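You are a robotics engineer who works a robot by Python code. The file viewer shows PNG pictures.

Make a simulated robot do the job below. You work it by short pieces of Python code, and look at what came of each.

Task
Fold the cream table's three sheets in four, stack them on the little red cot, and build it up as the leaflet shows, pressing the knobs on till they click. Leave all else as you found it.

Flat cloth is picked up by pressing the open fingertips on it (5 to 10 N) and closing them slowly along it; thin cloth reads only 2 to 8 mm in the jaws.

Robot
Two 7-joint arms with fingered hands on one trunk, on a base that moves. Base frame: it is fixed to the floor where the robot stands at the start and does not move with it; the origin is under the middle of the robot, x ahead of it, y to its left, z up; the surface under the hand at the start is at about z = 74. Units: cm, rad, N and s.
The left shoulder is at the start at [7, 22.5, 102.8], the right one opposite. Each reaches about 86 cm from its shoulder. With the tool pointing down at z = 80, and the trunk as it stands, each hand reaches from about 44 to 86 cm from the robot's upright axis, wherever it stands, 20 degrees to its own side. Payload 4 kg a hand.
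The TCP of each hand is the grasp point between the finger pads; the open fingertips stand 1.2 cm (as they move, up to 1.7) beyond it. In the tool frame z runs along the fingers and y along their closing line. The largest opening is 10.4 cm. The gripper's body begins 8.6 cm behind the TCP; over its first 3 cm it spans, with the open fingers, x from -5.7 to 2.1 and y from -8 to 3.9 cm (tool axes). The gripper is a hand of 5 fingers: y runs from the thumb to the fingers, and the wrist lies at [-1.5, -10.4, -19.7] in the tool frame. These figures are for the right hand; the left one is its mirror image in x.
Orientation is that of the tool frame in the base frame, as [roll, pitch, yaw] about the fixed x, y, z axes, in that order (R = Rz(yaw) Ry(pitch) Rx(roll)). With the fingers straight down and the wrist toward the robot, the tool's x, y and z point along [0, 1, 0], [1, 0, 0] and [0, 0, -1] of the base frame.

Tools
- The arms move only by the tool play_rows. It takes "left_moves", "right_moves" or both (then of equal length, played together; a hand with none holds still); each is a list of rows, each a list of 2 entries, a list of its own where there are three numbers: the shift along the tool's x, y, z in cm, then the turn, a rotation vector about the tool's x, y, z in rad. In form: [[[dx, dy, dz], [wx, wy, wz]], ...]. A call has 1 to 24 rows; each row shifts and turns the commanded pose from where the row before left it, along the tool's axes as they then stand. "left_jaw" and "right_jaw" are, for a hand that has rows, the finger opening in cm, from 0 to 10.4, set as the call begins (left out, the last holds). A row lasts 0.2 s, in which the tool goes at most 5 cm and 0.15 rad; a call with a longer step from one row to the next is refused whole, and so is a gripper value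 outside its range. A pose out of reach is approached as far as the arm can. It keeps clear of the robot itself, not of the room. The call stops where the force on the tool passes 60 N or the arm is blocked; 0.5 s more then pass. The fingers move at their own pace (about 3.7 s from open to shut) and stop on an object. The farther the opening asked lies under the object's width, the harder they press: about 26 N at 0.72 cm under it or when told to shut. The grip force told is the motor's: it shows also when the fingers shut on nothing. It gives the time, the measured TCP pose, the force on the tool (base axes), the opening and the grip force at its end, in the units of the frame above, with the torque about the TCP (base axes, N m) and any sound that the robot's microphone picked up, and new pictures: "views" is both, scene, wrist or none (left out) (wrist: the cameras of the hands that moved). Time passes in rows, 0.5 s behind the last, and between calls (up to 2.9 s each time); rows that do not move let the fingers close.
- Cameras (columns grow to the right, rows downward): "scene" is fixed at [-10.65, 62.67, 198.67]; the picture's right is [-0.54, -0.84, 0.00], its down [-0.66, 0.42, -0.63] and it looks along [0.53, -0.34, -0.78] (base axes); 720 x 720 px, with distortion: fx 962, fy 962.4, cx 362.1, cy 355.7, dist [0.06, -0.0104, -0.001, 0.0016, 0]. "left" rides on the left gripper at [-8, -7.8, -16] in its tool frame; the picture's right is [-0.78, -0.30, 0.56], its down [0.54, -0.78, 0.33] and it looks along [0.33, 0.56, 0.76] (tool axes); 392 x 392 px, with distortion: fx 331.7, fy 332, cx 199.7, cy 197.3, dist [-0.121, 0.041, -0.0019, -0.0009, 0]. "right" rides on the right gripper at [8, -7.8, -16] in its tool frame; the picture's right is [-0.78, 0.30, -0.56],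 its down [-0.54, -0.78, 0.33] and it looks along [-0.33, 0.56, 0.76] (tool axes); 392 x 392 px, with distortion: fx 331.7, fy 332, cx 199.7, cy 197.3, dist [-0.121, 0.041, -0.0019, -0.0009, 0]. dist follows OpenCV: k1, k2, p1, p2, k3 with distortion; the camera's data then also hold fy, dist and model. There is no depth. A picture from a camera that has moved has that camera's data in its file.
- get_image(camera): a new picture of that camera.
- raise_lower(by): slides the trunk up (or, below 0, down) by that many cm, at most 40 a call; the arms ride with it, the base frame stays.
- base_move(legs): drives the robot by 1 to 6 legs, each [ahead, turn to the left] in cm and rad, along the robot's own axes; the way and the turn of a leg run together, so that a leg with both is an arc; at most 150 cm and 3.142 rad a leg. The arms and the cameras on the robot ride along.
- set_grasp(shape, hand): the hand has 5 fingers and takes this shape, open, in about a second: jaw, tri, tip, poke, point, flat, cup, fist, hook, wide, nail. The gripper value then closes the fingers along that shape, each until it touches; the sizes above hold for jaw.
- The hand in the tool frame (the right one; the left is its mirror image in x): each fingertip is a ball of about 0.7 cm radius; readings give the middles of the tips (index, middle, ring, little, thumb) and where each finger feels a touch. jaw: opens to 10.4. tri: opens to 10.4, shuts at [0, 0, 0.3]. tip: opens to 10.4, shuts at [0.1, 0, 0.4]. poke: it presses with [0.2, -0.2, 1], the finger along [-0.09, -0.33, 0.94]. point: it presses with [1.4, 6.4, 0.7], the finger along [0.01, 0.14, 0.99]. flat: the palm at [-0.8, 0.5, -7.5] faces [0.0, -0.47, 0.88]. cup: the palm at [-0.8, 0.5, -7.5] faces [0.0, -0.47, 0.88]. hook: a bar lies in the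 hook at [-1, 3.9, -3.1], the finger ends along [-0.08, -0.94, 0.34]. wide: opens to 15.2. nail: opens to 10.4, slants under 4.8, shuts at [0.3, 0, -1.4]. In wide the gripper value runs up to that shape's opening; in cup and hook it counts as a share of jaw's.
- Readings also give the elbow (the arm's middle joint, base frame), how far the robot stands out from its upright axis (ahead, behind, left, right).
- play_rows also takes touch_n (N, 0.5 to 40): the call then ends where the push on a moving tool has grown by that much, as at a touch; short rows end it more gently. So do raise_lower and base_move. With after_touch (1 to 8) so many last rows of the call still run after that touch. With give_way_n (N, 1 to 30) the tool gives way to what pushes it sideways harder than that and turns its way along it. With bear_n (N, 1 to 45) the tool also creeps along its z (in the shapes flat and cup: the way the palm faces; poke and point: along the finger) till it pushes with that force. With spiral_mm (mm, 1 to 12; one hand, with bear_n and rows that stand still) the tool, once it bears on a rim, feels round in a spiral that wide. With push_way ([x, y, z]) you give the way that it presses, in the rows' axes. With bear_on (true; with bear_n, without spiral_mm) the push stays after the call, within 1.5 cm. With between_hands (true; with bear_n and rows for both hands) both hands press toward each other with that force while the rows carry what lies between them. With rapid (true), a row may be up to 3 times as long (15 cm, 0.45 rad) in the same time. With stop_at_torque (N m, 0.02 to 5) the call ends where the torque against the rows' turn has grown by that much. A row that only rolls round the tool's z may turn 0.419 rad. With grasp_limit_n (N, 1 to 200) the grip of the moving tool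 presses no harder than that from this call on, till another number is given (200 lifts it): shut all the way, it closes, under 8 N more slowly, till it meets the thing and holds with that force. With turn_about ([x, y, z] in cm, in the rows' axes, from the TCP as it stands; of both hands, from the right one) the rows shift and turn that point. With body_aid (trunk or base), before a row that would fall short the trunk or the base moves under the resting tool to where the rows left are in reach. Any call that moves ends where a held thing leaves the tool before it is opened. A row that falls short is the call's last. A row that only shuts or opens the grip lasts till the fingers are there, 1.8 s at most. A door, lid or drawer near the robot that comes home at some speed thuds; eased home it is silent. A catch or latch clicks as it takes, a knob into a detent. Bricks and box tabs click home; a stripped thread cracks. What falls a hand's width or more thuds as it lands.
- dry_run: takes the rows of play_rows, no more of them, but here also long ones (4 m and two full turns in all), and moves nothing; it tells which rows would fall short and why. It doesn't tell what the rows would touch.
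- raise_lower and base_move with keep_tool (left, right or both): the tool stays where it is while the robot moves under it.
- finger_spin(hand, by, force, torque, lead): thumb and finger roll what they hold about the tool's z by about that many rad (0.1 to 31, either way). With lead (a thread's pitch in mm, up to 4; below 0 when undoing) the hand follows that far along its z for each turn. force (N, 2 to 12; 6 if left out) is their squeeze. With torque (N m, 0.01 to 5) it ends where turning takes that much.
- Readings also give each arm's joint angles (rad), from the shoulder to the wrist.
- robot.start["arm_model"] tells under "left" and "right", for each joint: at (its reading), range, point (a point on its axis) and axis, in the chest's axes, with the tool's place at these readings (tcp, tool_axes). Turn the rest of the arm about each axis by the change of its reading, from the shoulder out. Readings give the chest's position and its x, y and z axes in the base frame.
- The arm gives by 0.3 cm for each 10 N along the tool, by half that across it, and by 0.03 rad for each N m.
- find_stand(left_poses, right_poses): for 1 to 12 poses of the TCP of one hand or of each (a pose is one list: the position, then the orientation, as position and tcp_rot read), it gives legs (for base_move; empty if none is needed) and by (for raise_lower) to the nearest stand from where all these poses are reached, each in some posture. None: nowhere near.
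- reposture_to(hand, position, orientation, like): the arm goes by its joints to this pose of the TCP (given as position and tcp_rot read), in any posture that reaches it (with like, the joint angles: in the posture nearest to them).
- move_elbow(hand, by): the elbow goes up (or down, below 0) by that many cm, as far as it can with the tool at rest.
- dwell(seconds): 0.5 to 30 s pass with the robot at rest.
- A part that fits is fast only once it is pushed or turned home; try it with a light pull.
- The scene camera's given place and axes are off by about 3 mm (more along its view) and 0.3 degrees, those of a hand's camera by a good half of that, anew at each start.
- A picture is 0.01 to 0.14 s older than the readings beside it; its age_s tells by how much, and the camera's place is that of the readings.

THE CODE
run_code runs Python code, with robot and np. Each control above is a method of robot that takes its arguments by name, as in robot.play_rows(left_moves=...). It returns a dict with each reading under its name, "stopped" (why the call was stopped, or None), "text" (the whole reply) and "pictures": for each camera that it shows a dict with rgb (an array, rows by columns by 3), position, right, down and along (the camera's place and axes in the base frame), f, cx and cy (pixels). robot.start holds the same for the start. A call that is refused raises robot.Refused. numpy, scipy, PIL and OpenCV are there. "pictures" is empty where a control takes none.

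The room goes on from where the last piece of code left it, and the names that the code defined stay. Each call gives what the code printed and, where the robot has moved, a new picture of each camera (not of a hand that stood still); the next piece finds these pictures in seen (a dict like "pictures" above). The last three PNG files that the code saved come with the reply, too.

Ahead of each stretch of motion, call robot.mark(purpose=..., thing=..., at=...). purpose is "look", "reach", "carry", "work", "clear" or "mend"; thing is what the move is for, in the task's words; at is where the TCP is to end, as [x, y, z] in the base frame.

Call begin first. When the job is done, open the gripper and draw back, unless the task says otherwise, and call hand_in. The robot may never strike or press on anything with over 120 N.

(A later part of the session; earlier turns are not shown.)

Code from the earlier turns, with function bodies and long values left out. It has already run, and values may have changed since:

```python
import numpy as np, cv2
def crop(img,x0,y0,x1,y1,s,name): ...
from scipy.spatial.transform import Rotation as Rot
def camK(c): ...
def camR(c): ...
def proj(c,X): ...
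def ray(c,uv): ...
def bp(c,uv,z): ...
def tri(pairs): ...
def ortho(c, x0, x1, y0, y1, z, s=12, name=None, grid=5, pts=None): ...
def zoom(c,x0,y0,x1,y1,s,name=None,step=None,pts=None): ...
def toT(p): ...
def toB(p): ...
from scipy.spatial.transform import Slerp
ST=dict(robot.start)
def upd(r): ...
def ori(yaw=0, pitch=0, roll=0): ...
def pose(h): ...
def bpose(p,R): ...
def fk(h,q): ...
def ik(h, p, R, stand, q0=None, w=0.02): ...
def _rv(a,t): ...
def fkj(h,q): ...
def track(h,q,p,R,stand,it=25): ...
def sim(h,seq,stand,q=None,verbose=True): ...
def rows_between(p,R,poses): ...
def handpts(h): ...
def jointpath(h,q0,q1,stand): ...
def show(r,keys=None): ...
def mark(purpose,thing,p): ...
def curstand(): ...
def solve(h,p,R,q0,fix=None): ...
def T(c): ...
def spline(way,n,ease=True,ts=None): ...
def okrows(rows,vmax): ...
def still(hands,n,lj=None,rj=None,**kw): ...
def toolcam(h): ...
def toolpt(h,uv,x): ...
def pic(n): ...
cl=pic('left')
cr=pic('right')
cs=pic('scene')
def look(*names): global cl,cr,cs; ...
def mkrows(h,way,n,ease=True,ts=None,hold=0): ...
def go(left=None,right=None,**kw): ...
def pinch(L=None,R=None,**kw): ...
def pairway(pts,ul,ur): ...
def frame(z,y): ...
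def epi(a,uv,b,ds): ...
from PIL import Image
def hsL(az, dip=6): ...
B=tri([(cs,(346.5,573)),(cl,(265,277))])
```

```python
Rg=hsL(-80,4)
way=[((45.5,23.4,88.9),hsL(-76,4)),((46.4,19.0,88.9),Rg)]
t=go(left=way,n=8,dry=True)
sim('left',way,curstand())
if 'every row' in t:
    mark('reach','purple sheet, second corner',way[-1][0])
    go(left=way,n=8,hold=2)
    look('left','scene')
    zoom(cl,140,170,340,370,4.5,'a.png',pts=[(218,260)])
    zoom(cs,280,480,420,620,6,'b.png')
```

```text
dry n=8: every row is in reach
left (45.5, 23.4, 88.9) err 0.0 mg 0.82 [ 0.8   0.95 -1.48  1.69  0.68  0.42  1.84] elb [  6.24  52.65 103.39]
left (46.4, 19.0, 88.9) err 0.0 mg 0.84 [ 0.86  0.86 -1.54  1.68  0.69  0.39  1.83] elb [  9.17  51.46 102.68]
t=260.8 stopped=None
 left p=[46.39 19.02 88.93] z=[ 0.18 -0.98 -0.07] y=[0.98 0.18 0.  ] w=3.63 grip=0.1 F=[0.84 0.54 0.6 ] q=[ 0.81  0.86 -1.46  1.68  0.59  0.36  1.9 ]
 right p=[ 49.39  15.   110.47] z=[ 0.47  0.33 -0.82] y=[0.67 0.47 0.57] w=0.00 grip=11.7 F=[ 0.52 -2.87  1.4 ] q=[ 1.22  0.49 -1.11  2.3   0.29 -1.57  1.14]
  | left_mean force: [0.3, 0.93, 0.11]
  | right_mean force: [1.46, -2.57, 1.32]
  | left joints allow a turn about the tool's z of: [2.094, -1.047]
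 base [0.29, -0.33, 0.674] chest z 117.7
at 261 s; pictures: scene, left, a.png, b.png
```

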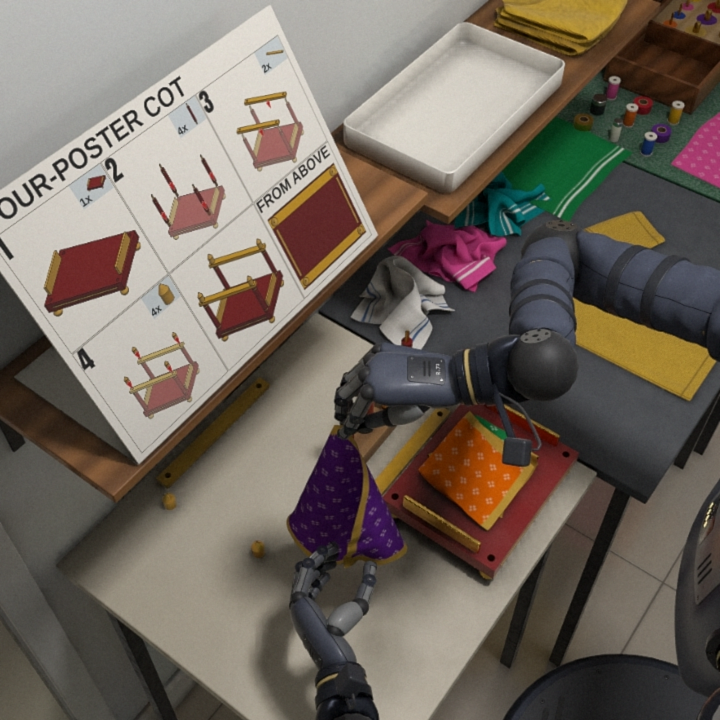

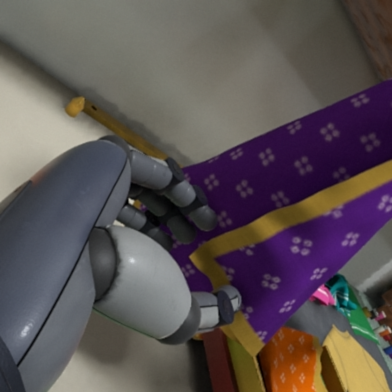

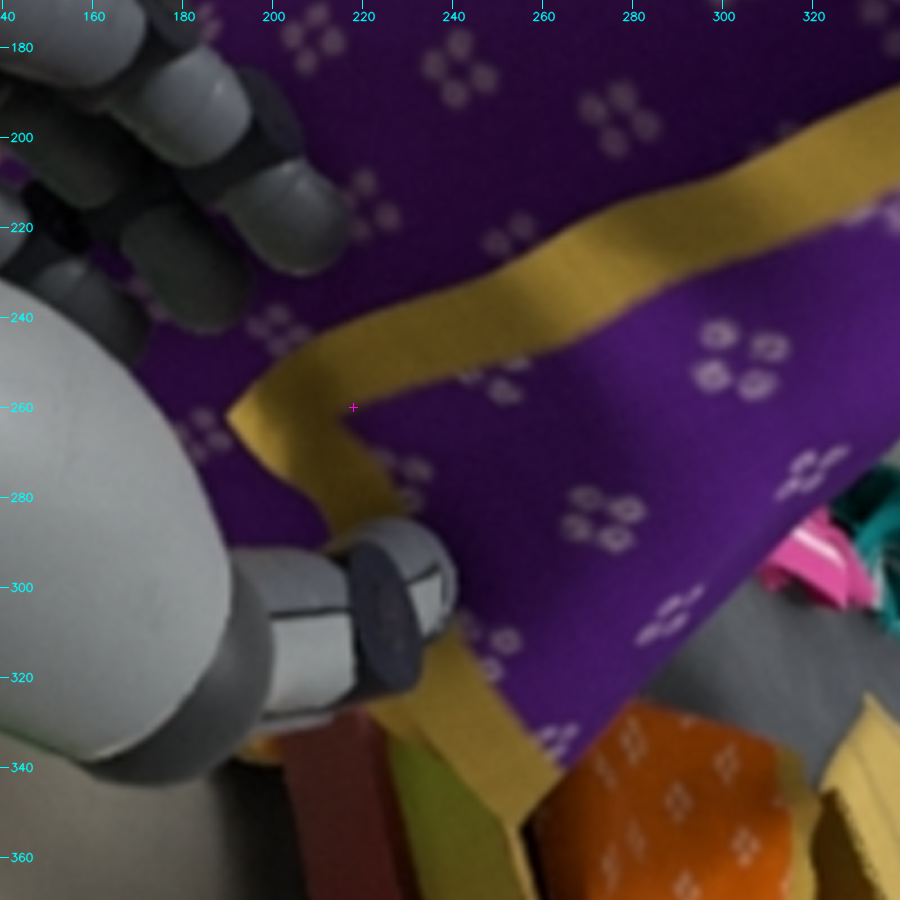

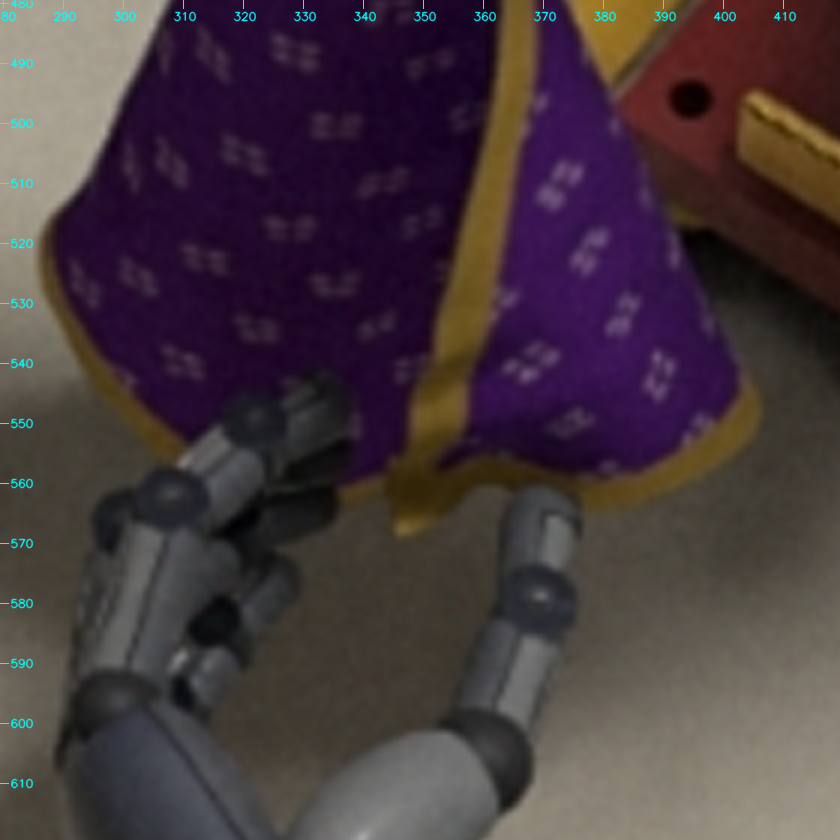

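```python
mark('reach','purple sheet, second corner',pose('left')[0])
still(['left'],7,lj=0,grasp_limit_n=12)
RLh=ori(-13,28);RRh=ori(28,28)
Rm=Slerp([0,1],Rot.from_matrix([pose('left')[1],RLh]))(0.6).as_matrix()
wl=[((49,27.5,98.5),Rm),((53,31.6,101),RLh)];wr=[((51,12.8,109.3),ori(33,33)),((53,10.0,101),RRh)]
t=go(left=wl,right=wr,n=14,dry=True)
if 'every row' in t and ST['left_width']>-1:
    mark('work','purple sheet, spread',wl[-1][0])
    go(left=wl,right=wr,n=14,hold=2)
    look('left','right','scene')
    zoom(cs,200,380,440,620,4,'b.png')
    Image.fromarray(cl['rgb']).resize((784,784)).save('l.png')
    Image.fromarray(cr['rgb']).resize((784,784)).save('r.png')
```

```text
t=264.5 stopped=None
 left p=[46.41 19.02 88.93] z=[ 0.18 -0.98 -0.07] y=[0.98 0.18 0.  ] w=0.00 grip=12.2 F=[0.81 0.44 0.6 ] q=[ 0.81  0.86 -1.46  1.68  0.59  0.36  1.9 ]
 right p=[ 49.41  14.98 110.46] z=[ 0.47  0.33 -0.82] y=[0.67 0.47 0.57] w=0.00 grip=11.9 F=[ 0.43 -2.83  1.2 ] q=[ 1.22  0.49 -1.11  2.3   0.29 -1.57  1.14]
  | left_mean force: [0.59, 0.72, 0.59]
  | right_mean force: [1.52, -2.5, 1.28]
  | left joints allow a turn about the tool's z of: [2.094, -1.047]
 base [0.29, -0.33, 0.674] chest z 117.7
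dry n=14: every row is in reach
t=268.2 stopped=None
 left p=[ 53.03  31.63 101.02] z=[ 0.46 -0.11 -0.88] y=[ 0.86 -0.2   0.47] w=0.00 grip=12.0 F=[-1.65 -0.13  0.5 ] q=[ 2.    0.89 -2.25  1.99  0.27 -0.4   1.61]
 right p=[ 53.07  10.   101.05] z=[ 0.42  0.22 -0.88] y=[0.78 0.42 0.47] w=0.00 grip=12.0 F=[-0.17 -2.71  1.  ] q=[ 1.05  0.64 -1.17  2.26  0.21 -1.48  1.17]
  | left_mean force: [-1.07, -0.77, 0.48]
  | right_mean force: [0.69, -2.42, 0.88]
  | left joints allow a turn about the tool's z of: [5.76, -2.443]
  | right joints allow a turn about the tool's z of: [0.698, -4.363]
 base [0.29, -0.33, 0.674] chest z 117.6
at 269 s; pictures: scene, right, left, b.png, l.png, r.png
```

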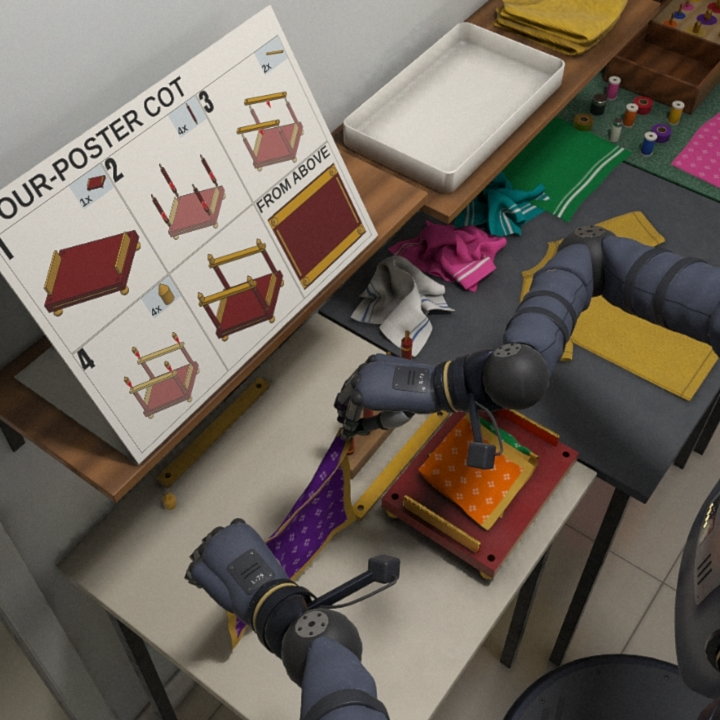

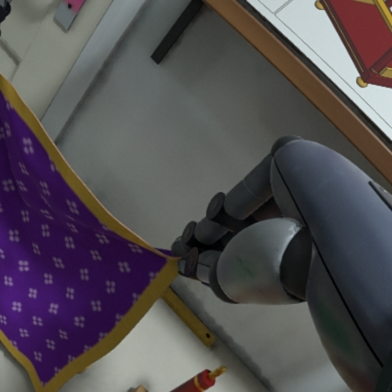

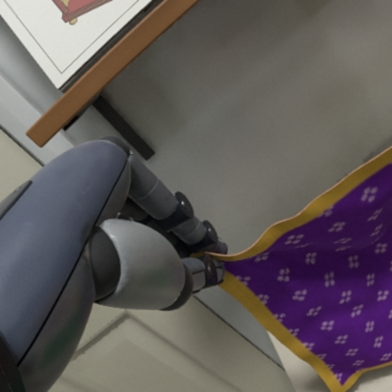

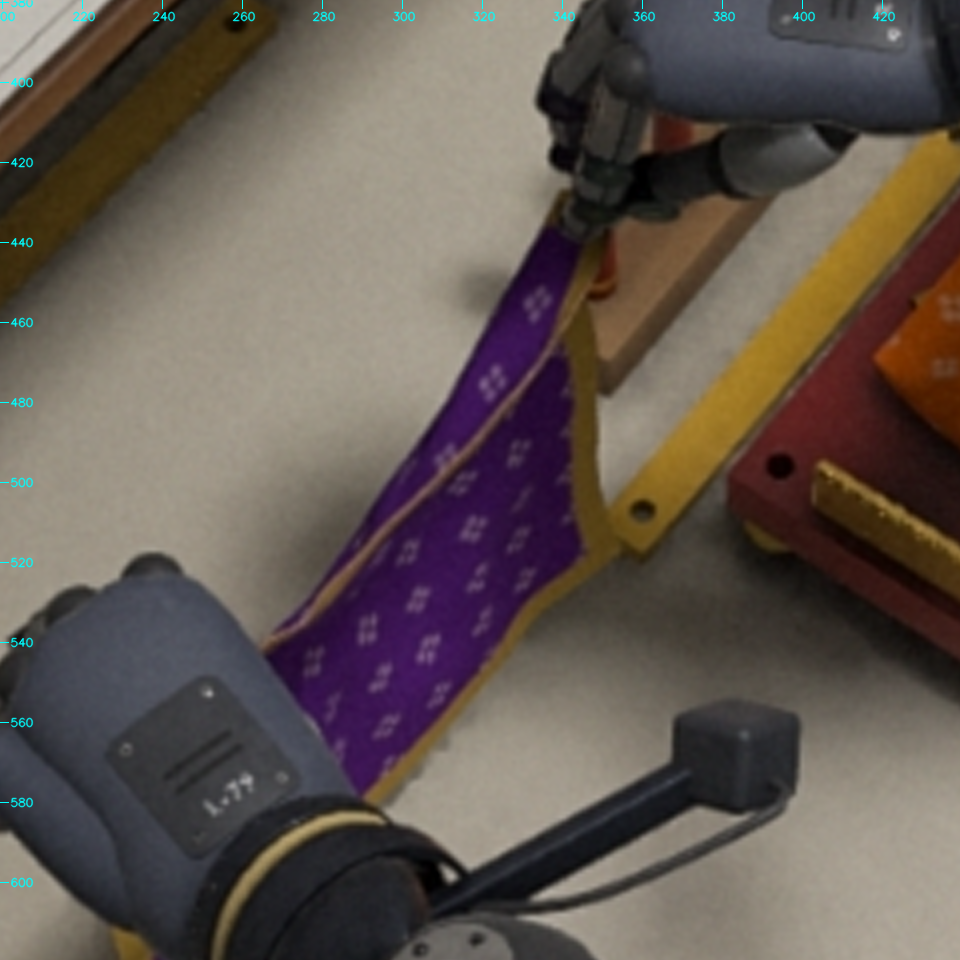

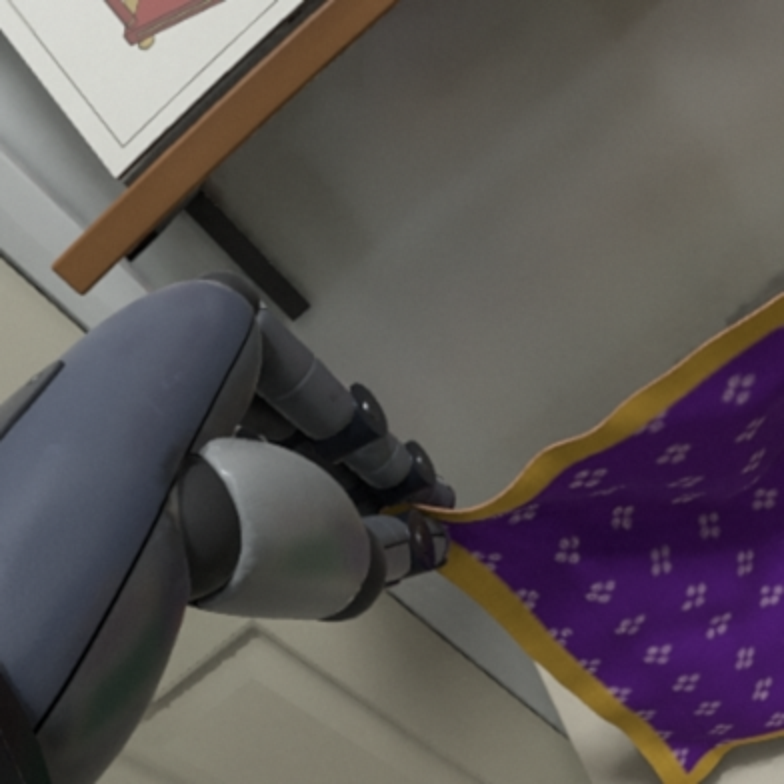

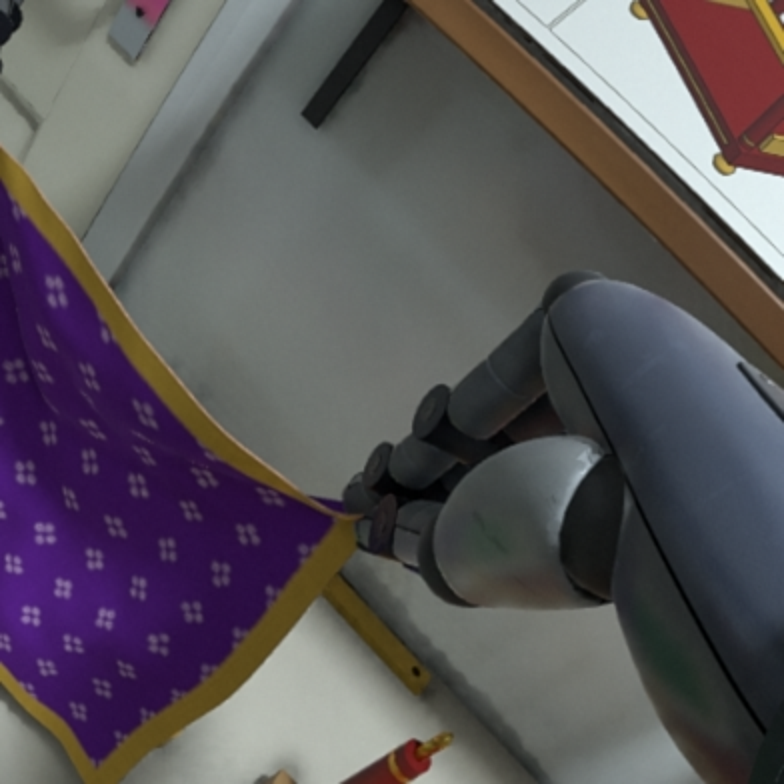

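```python
look('left','right','scene')
zoom(cs,180,400,440,680,3.6,'b.png')
zoom(cl,190,140,392,392,3.5,'l.png');zoom(cr,0,60,220,392,3,'r.png')
```

```text
at 270 s; pictures: b.png, l.png, r.png
```

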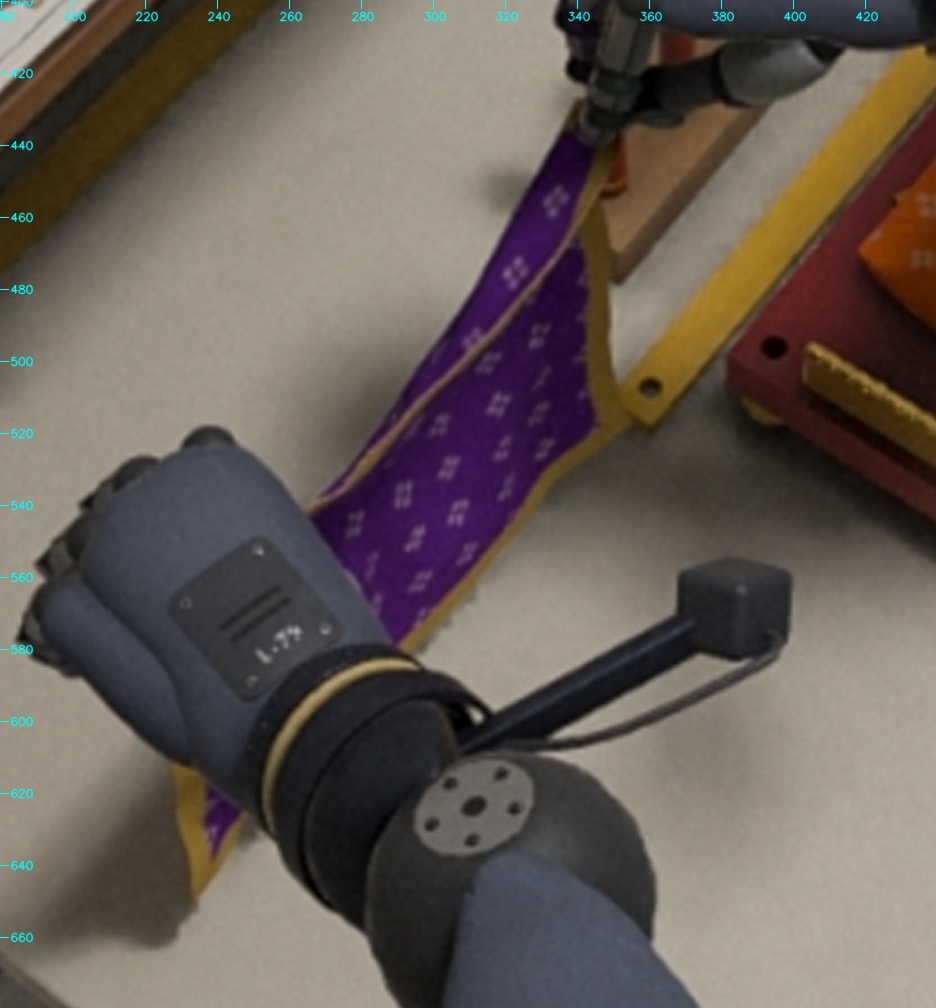

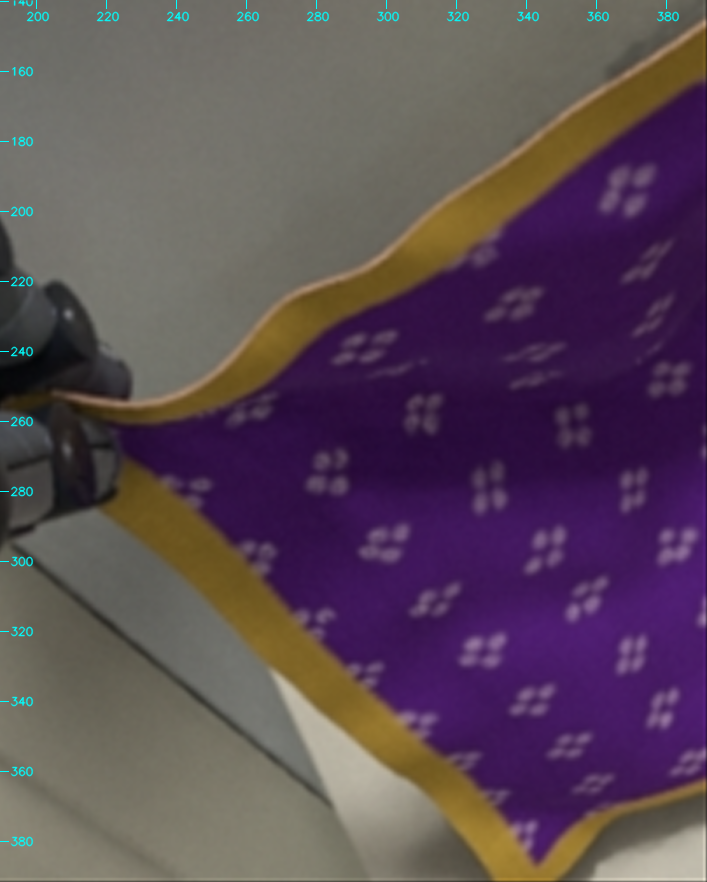

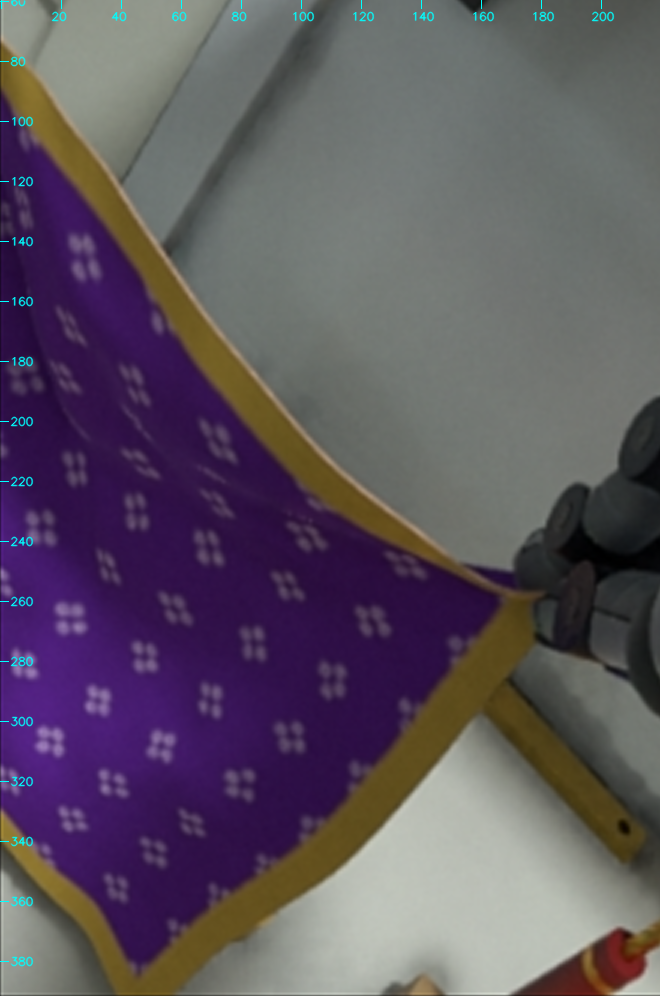

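```python
print('D',tri([(cs,(346,518)),(cr,(45,385))]),'C',tri([(cs,(239,639)),(cl,(343,387))]))
def lay(vl,vr,pts,yl=-10,yr=22):
    return [((u,vl,z),ori(yl,p)) for u,z,p in pts],[((u,vr,z),ori(yr,p)) for u,z,p in pts]
pts=[(53,96.3,26),(47.5,92.5,16),(32,77.8,0)]
wl,wr=lay(32.2,10.0,pts)
go(left=wl,right=wr,n=20,dry=True)
sim('left',wl,curstand());sim('right',wr,curstand())
```

```text
D (array([53.89, 10.44, 79.52]), [0.07, 0.07]) C (array([54.66, 32.24, 78.54]), [0.0, 0.0])
dry n=20: every row is in reach
left (53, 32.2, 96.3) err 0.0 mg 0.55 [ 1.34  0.98 -1.55  1.96  0.53 -0.6   1.01] elb [ 10.28  54.56 113.12]
left (47.5, 32.2, 92.5) err 0.0 mg 0.45 [ 1.14  1.03 -1.36  2.06  0.7  -0.78  0.8 ] elb [  7.6   54.82 110.33]
left (32, 32.2, 77.8) err 0.0 mg 0.30 [ 0.67  1.18 -1.32  2.21  0.46 -0.81  0.83] elb [ -0.58  54.76 106.74]
right (53, 10.0, 96.3) err 0.0 mg 0.31 [ 0.95  0.59 -1.21  2.21  0.07 -1.55  1.24] elb [ 41.23 -27.87 101.65]
right (47.5, 10.0, 92.5) err 0.0 mg 0.26 [ 0.94  0.54 -1.28  2.25  0.18 -1.68  1.3 ] elb [ 41.17 -26.3  100.8 ]
right (32, 10.0, 77.8) err 0.0 mg 0.24 [ 0.49  0.37 -1.4   2.2  -0.09 -1.76  1.33] elb [ 31.08 -24.29  90.03]
at 270 s; pictures: scene
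```

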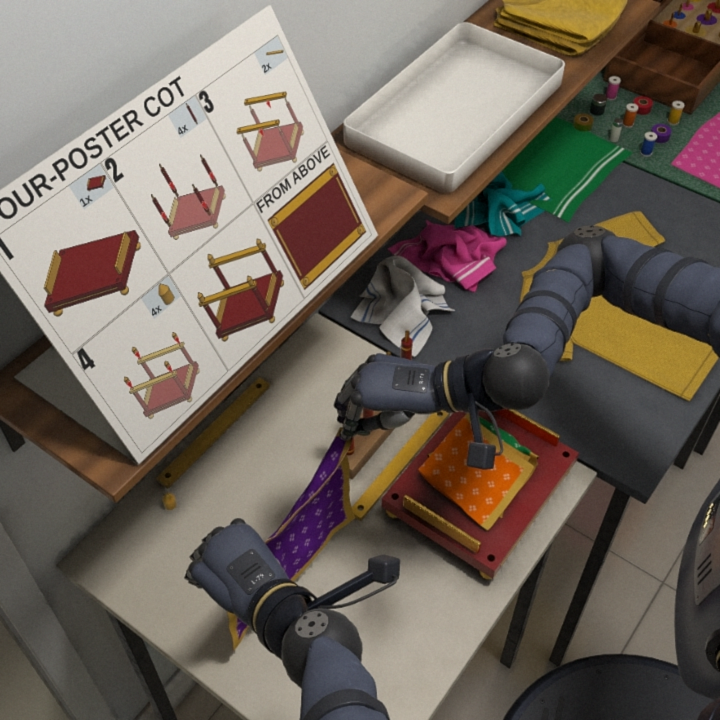

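```python
pts=[(53.3,96.8,26),(48,92.8,17),(39.5,86.2,6)]
wl,wr=lay(33.0,10.9,pts)
wr=[((p[0]+.2,p[1],p[2]-.7),R) for p,R in wr]
t=go(left=wl,right=wr,n=15,dry=True)
if 'every row' in t:
    mark('work','purple sheet, first fold',wl[-1][0])
    go(left=wl,right=wr,n=15,hold=1)
    look('left','right','scene')
    ortho(cs,28,66,0,40,74.2,22,'b.png')
    Image.fromarray(cl['rgb']).resize((784,784)).save('l.png')
    Image.fromarray(cr['rgb']).resize((784,784)).save('r.png')
```

```text
dry n=15: every row is in reach
t=273.6 stopped=None
 left p=[39.47 33.   86.22] z=[ 0.11 -0.02 -0.99] y=[ 0.98 -0.17  0.11] w=0.00 grip=12.3 F=[ 1.25 -0.37  0.9 ] q=[ 1.69  1.08 -2.18  2.18  0.54 -0.65  1.18]
 right p=[39.63 10.96 85.49] z=[ 0.09  0.04 -0.99] y=[0.92 0.37 0.1 ] w=0.00 grip=11.9 F=[-0.78 -1.2   0.5 ] q=[ 0.79  0.42 -1.36  2.24  0.14 -1.78  1.36]
  | left joints allow a turn about the tool's z of: [0.349, -2.094]
  | right joints allow a turn about the tool's z of: [0.349, -4.712]
 base [0.29, -0.33, 0.674] chest z 117.5
at 274 s; pictures: scene, right, left, b.png, l.png, r.png
```

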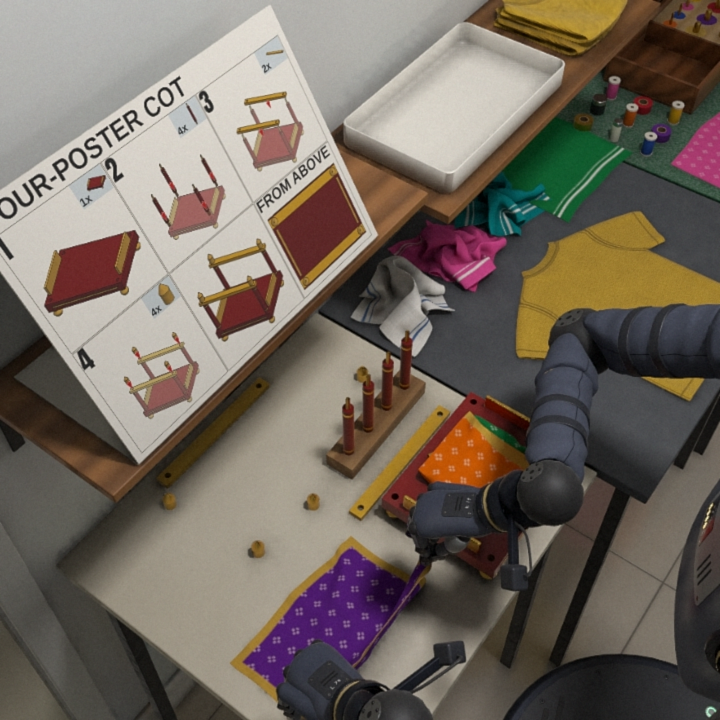

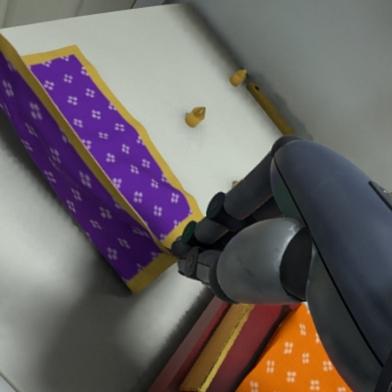

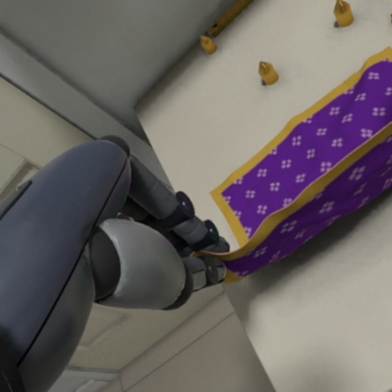

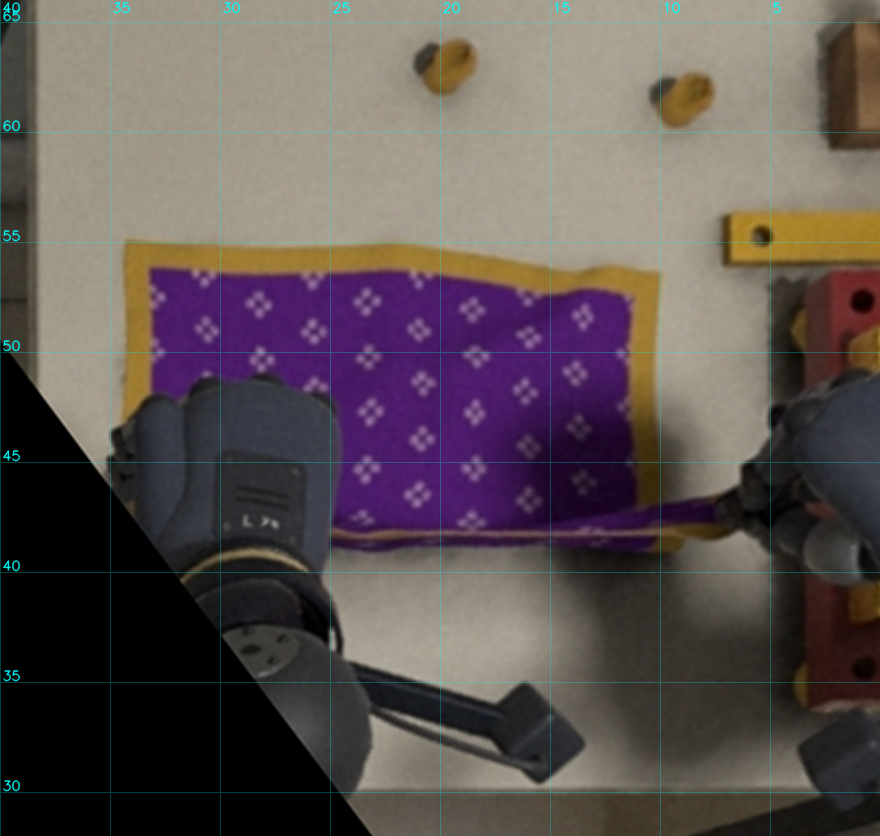

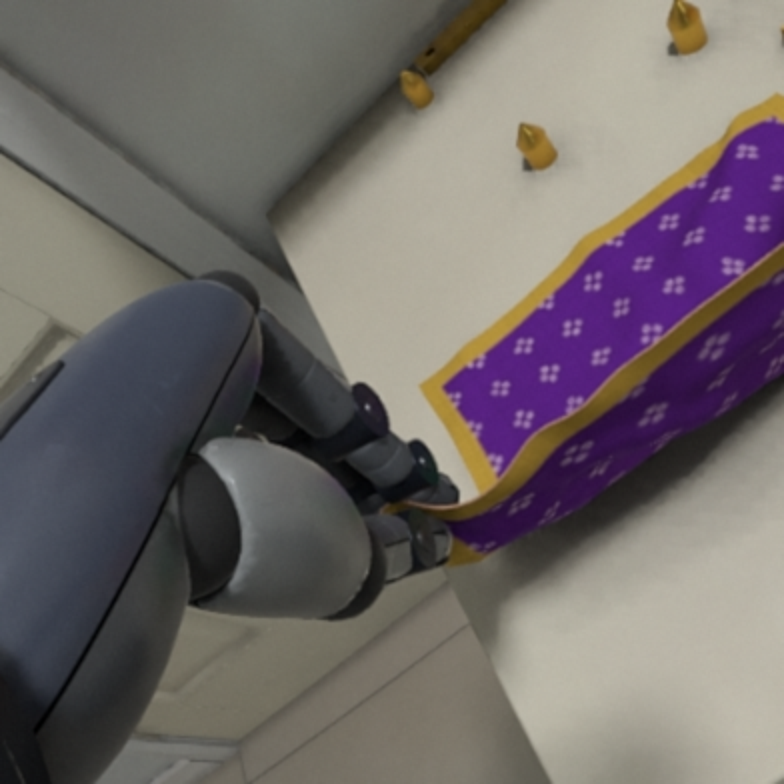

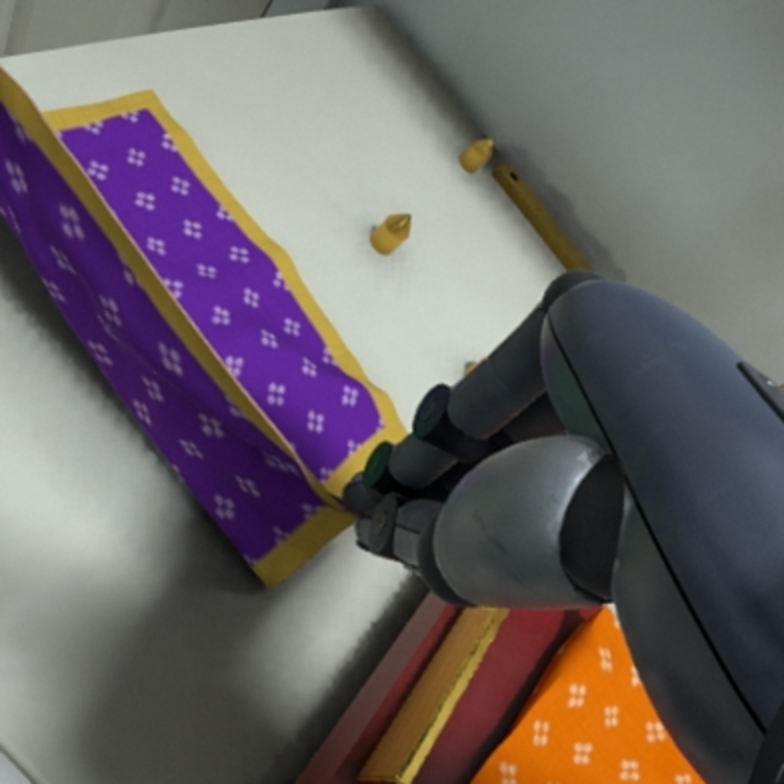

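```python
wl=[((41.5,33.0,86.0),ori(-8,3)),((47,33.0,83.7),ori(-6,-5)),((53.8,33.05,76.3),ori(-5,-13))]
wr=[((41.2,11.0,85.2),ori(20,3)),((46.2,11.0,83.1),ori(18,-5)),((52.5,11.05,76.3),ori(16,-13))]
t=go(left=wl,right=wr,n=13,dry=True)
if 'every row' in t:
    mark('work','purple sheet, first fold',wl[-1][0])
    go(left=wl,right=wr,n=13,hold=1)
    look('left','right','scene')
    ortho(cs,28,66,0,40,74.2,22,'b.png')
    ortho(cl,36,62,6,38,74.4,24,'l.png');ortho(cr,36,62,6,38,74.4,24,'r.png')
```

```text
dry n=13: every row is in reach
t=277.1 stopped=None
 left p=[53.79 33.02 76.22] z=[-0.23  0.02 -0.97] y=[ 0.97 -0.09 -0.23] w=0.00 grip=11.6 F=[ 0.41 -0.05  1.5 ] q=[ 1.51  0.47 -2.14  1.29  1.42 -0.61  0.59]
 right p=[52.59 11.09 76.35] z=[-0.21 -0.06 -0.98] y=[ 0.94  0.27 -0.21] w=0.00 grip=11.8 F=[-1.38 -0.55  0.6 ] q=[ 0.83  0.38 -1.18  1.59  0.51 -1.44  1.09]
  | left joints allow a turn about the tool's z of: [1.047, -1.92]
  | right joints allow a turn about the tool's z of: [1.92, -2.269]
 base [0.29, -0.33, 0.674] chest z 117.7
at 277 s; pictures: scene, right, left, b.png, l.png, r.png
```

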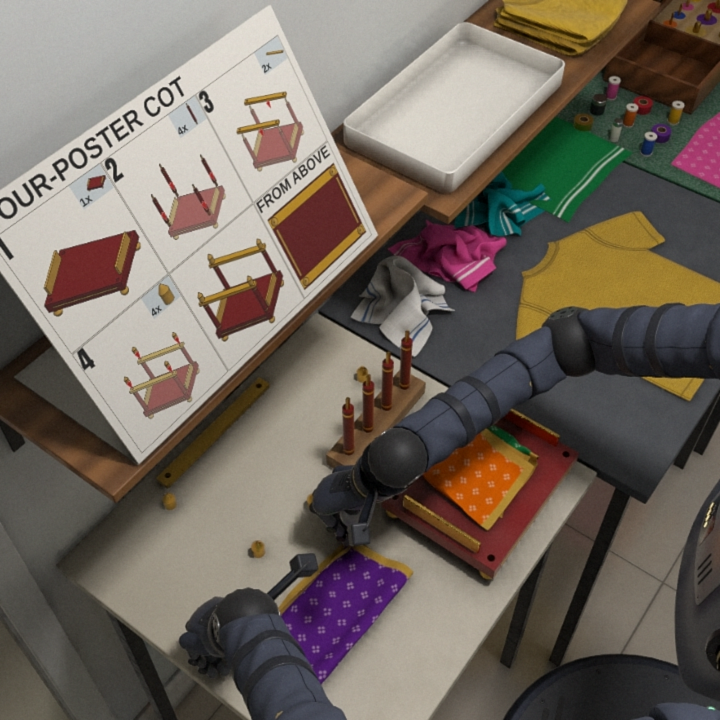

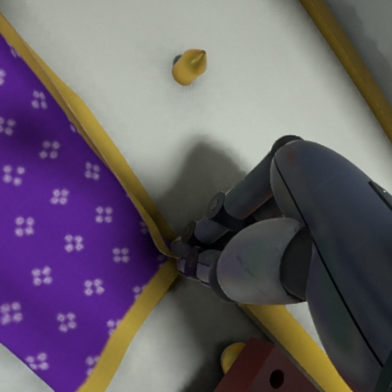

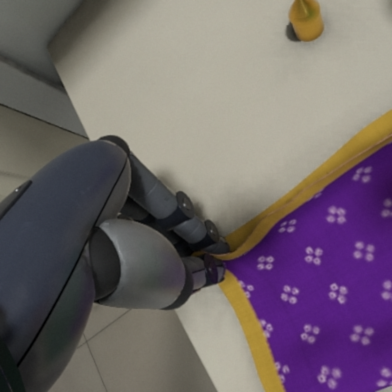

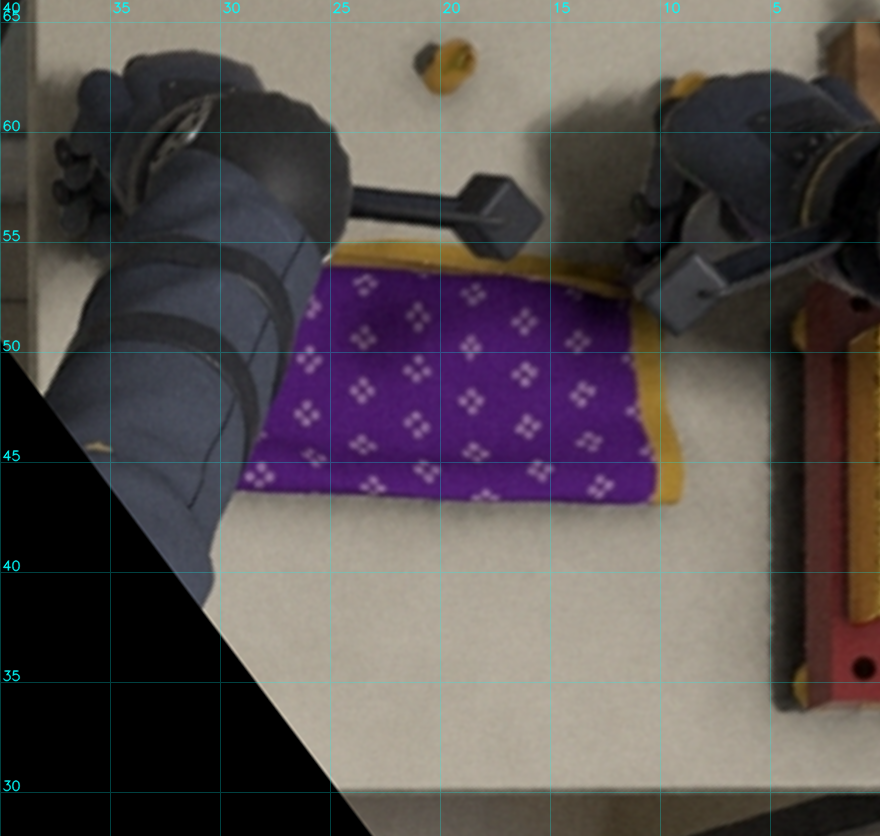

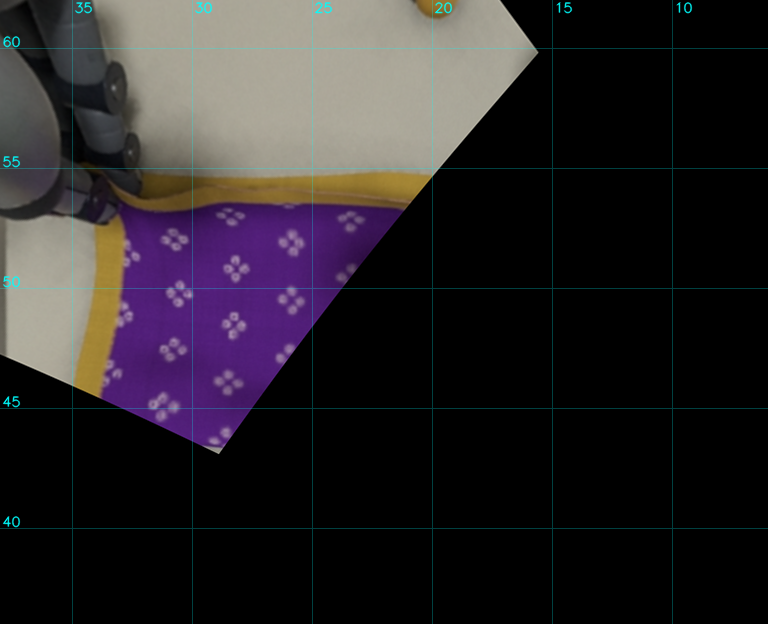

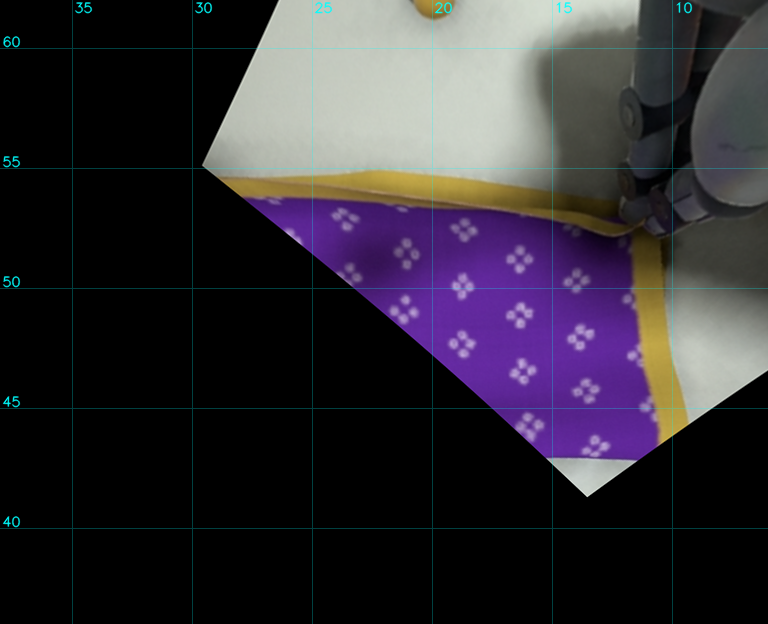

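```python
pl,Rl=pose('left');pr,Rr=pose('right')
mark('clear','purple sheet',pl+np.array([0,-2,9]))
go(left=[(pl+np.array([.7,0,0]),Rl)],right=[(pr+np.array([.7,0,0]),Rr)],n=6,lj=3.4,rj=3.4,quiet=True)
wl=[(pl+np.array([1.1,0,3]),ori(-7,-11)),((51,32,85),ori(-30,0))]
wr=[(pr+np.array([1.1,0.2,3]),ori(18,-11)),((52.5,13,85),ori(42,0))]
t=go(left=wl,right=wr,n=7,dry=True)
if 'every row' in t:
    go(left=wl,right=wr,n=7)
    look('left','right','scene')
    ortho(cs,28,66,0,40,74.4,22,'b.png')
    ortho(cl,36,62,6,38,74.4,24,'l.png');ortho(cr,36,62,6,38,74.4,24,'r.png')
```

```text
dry n=7: every row is in reach
t=281.3 stopped=None
 left p=[51.07 32.04 85.15] z=[ 0.  0. -1.] y=[ 0.87 -0.49  0.  ] w=3.29 grip=0.1 F=[0.84 0.54 0.4 ] q=[ 1.61  0.74 -2.03  1.61  1.54 -0.49  0.06]
 right p=[52.49 12.96 85.  ] z=[-0.  0. -1.] y=[ 0.74  0.67 -0.  ] w=3.37 grip=0.1 F=[ 0.11 -1.11  0.  ] q=[ 0.92  0.51 -1.17  1.83  0.6  -1.26  0.77]
  | left joints allow a turn about the tool's z of: [0.0, 0.0]
  | right joints allow a turn about the tool's z of: [2.443, -3.316]
 base [0.29, -0.33, 0.674] chest z 117.7
at 281 s; pictures: scene, right, left, b.png, l.png, r.png
```

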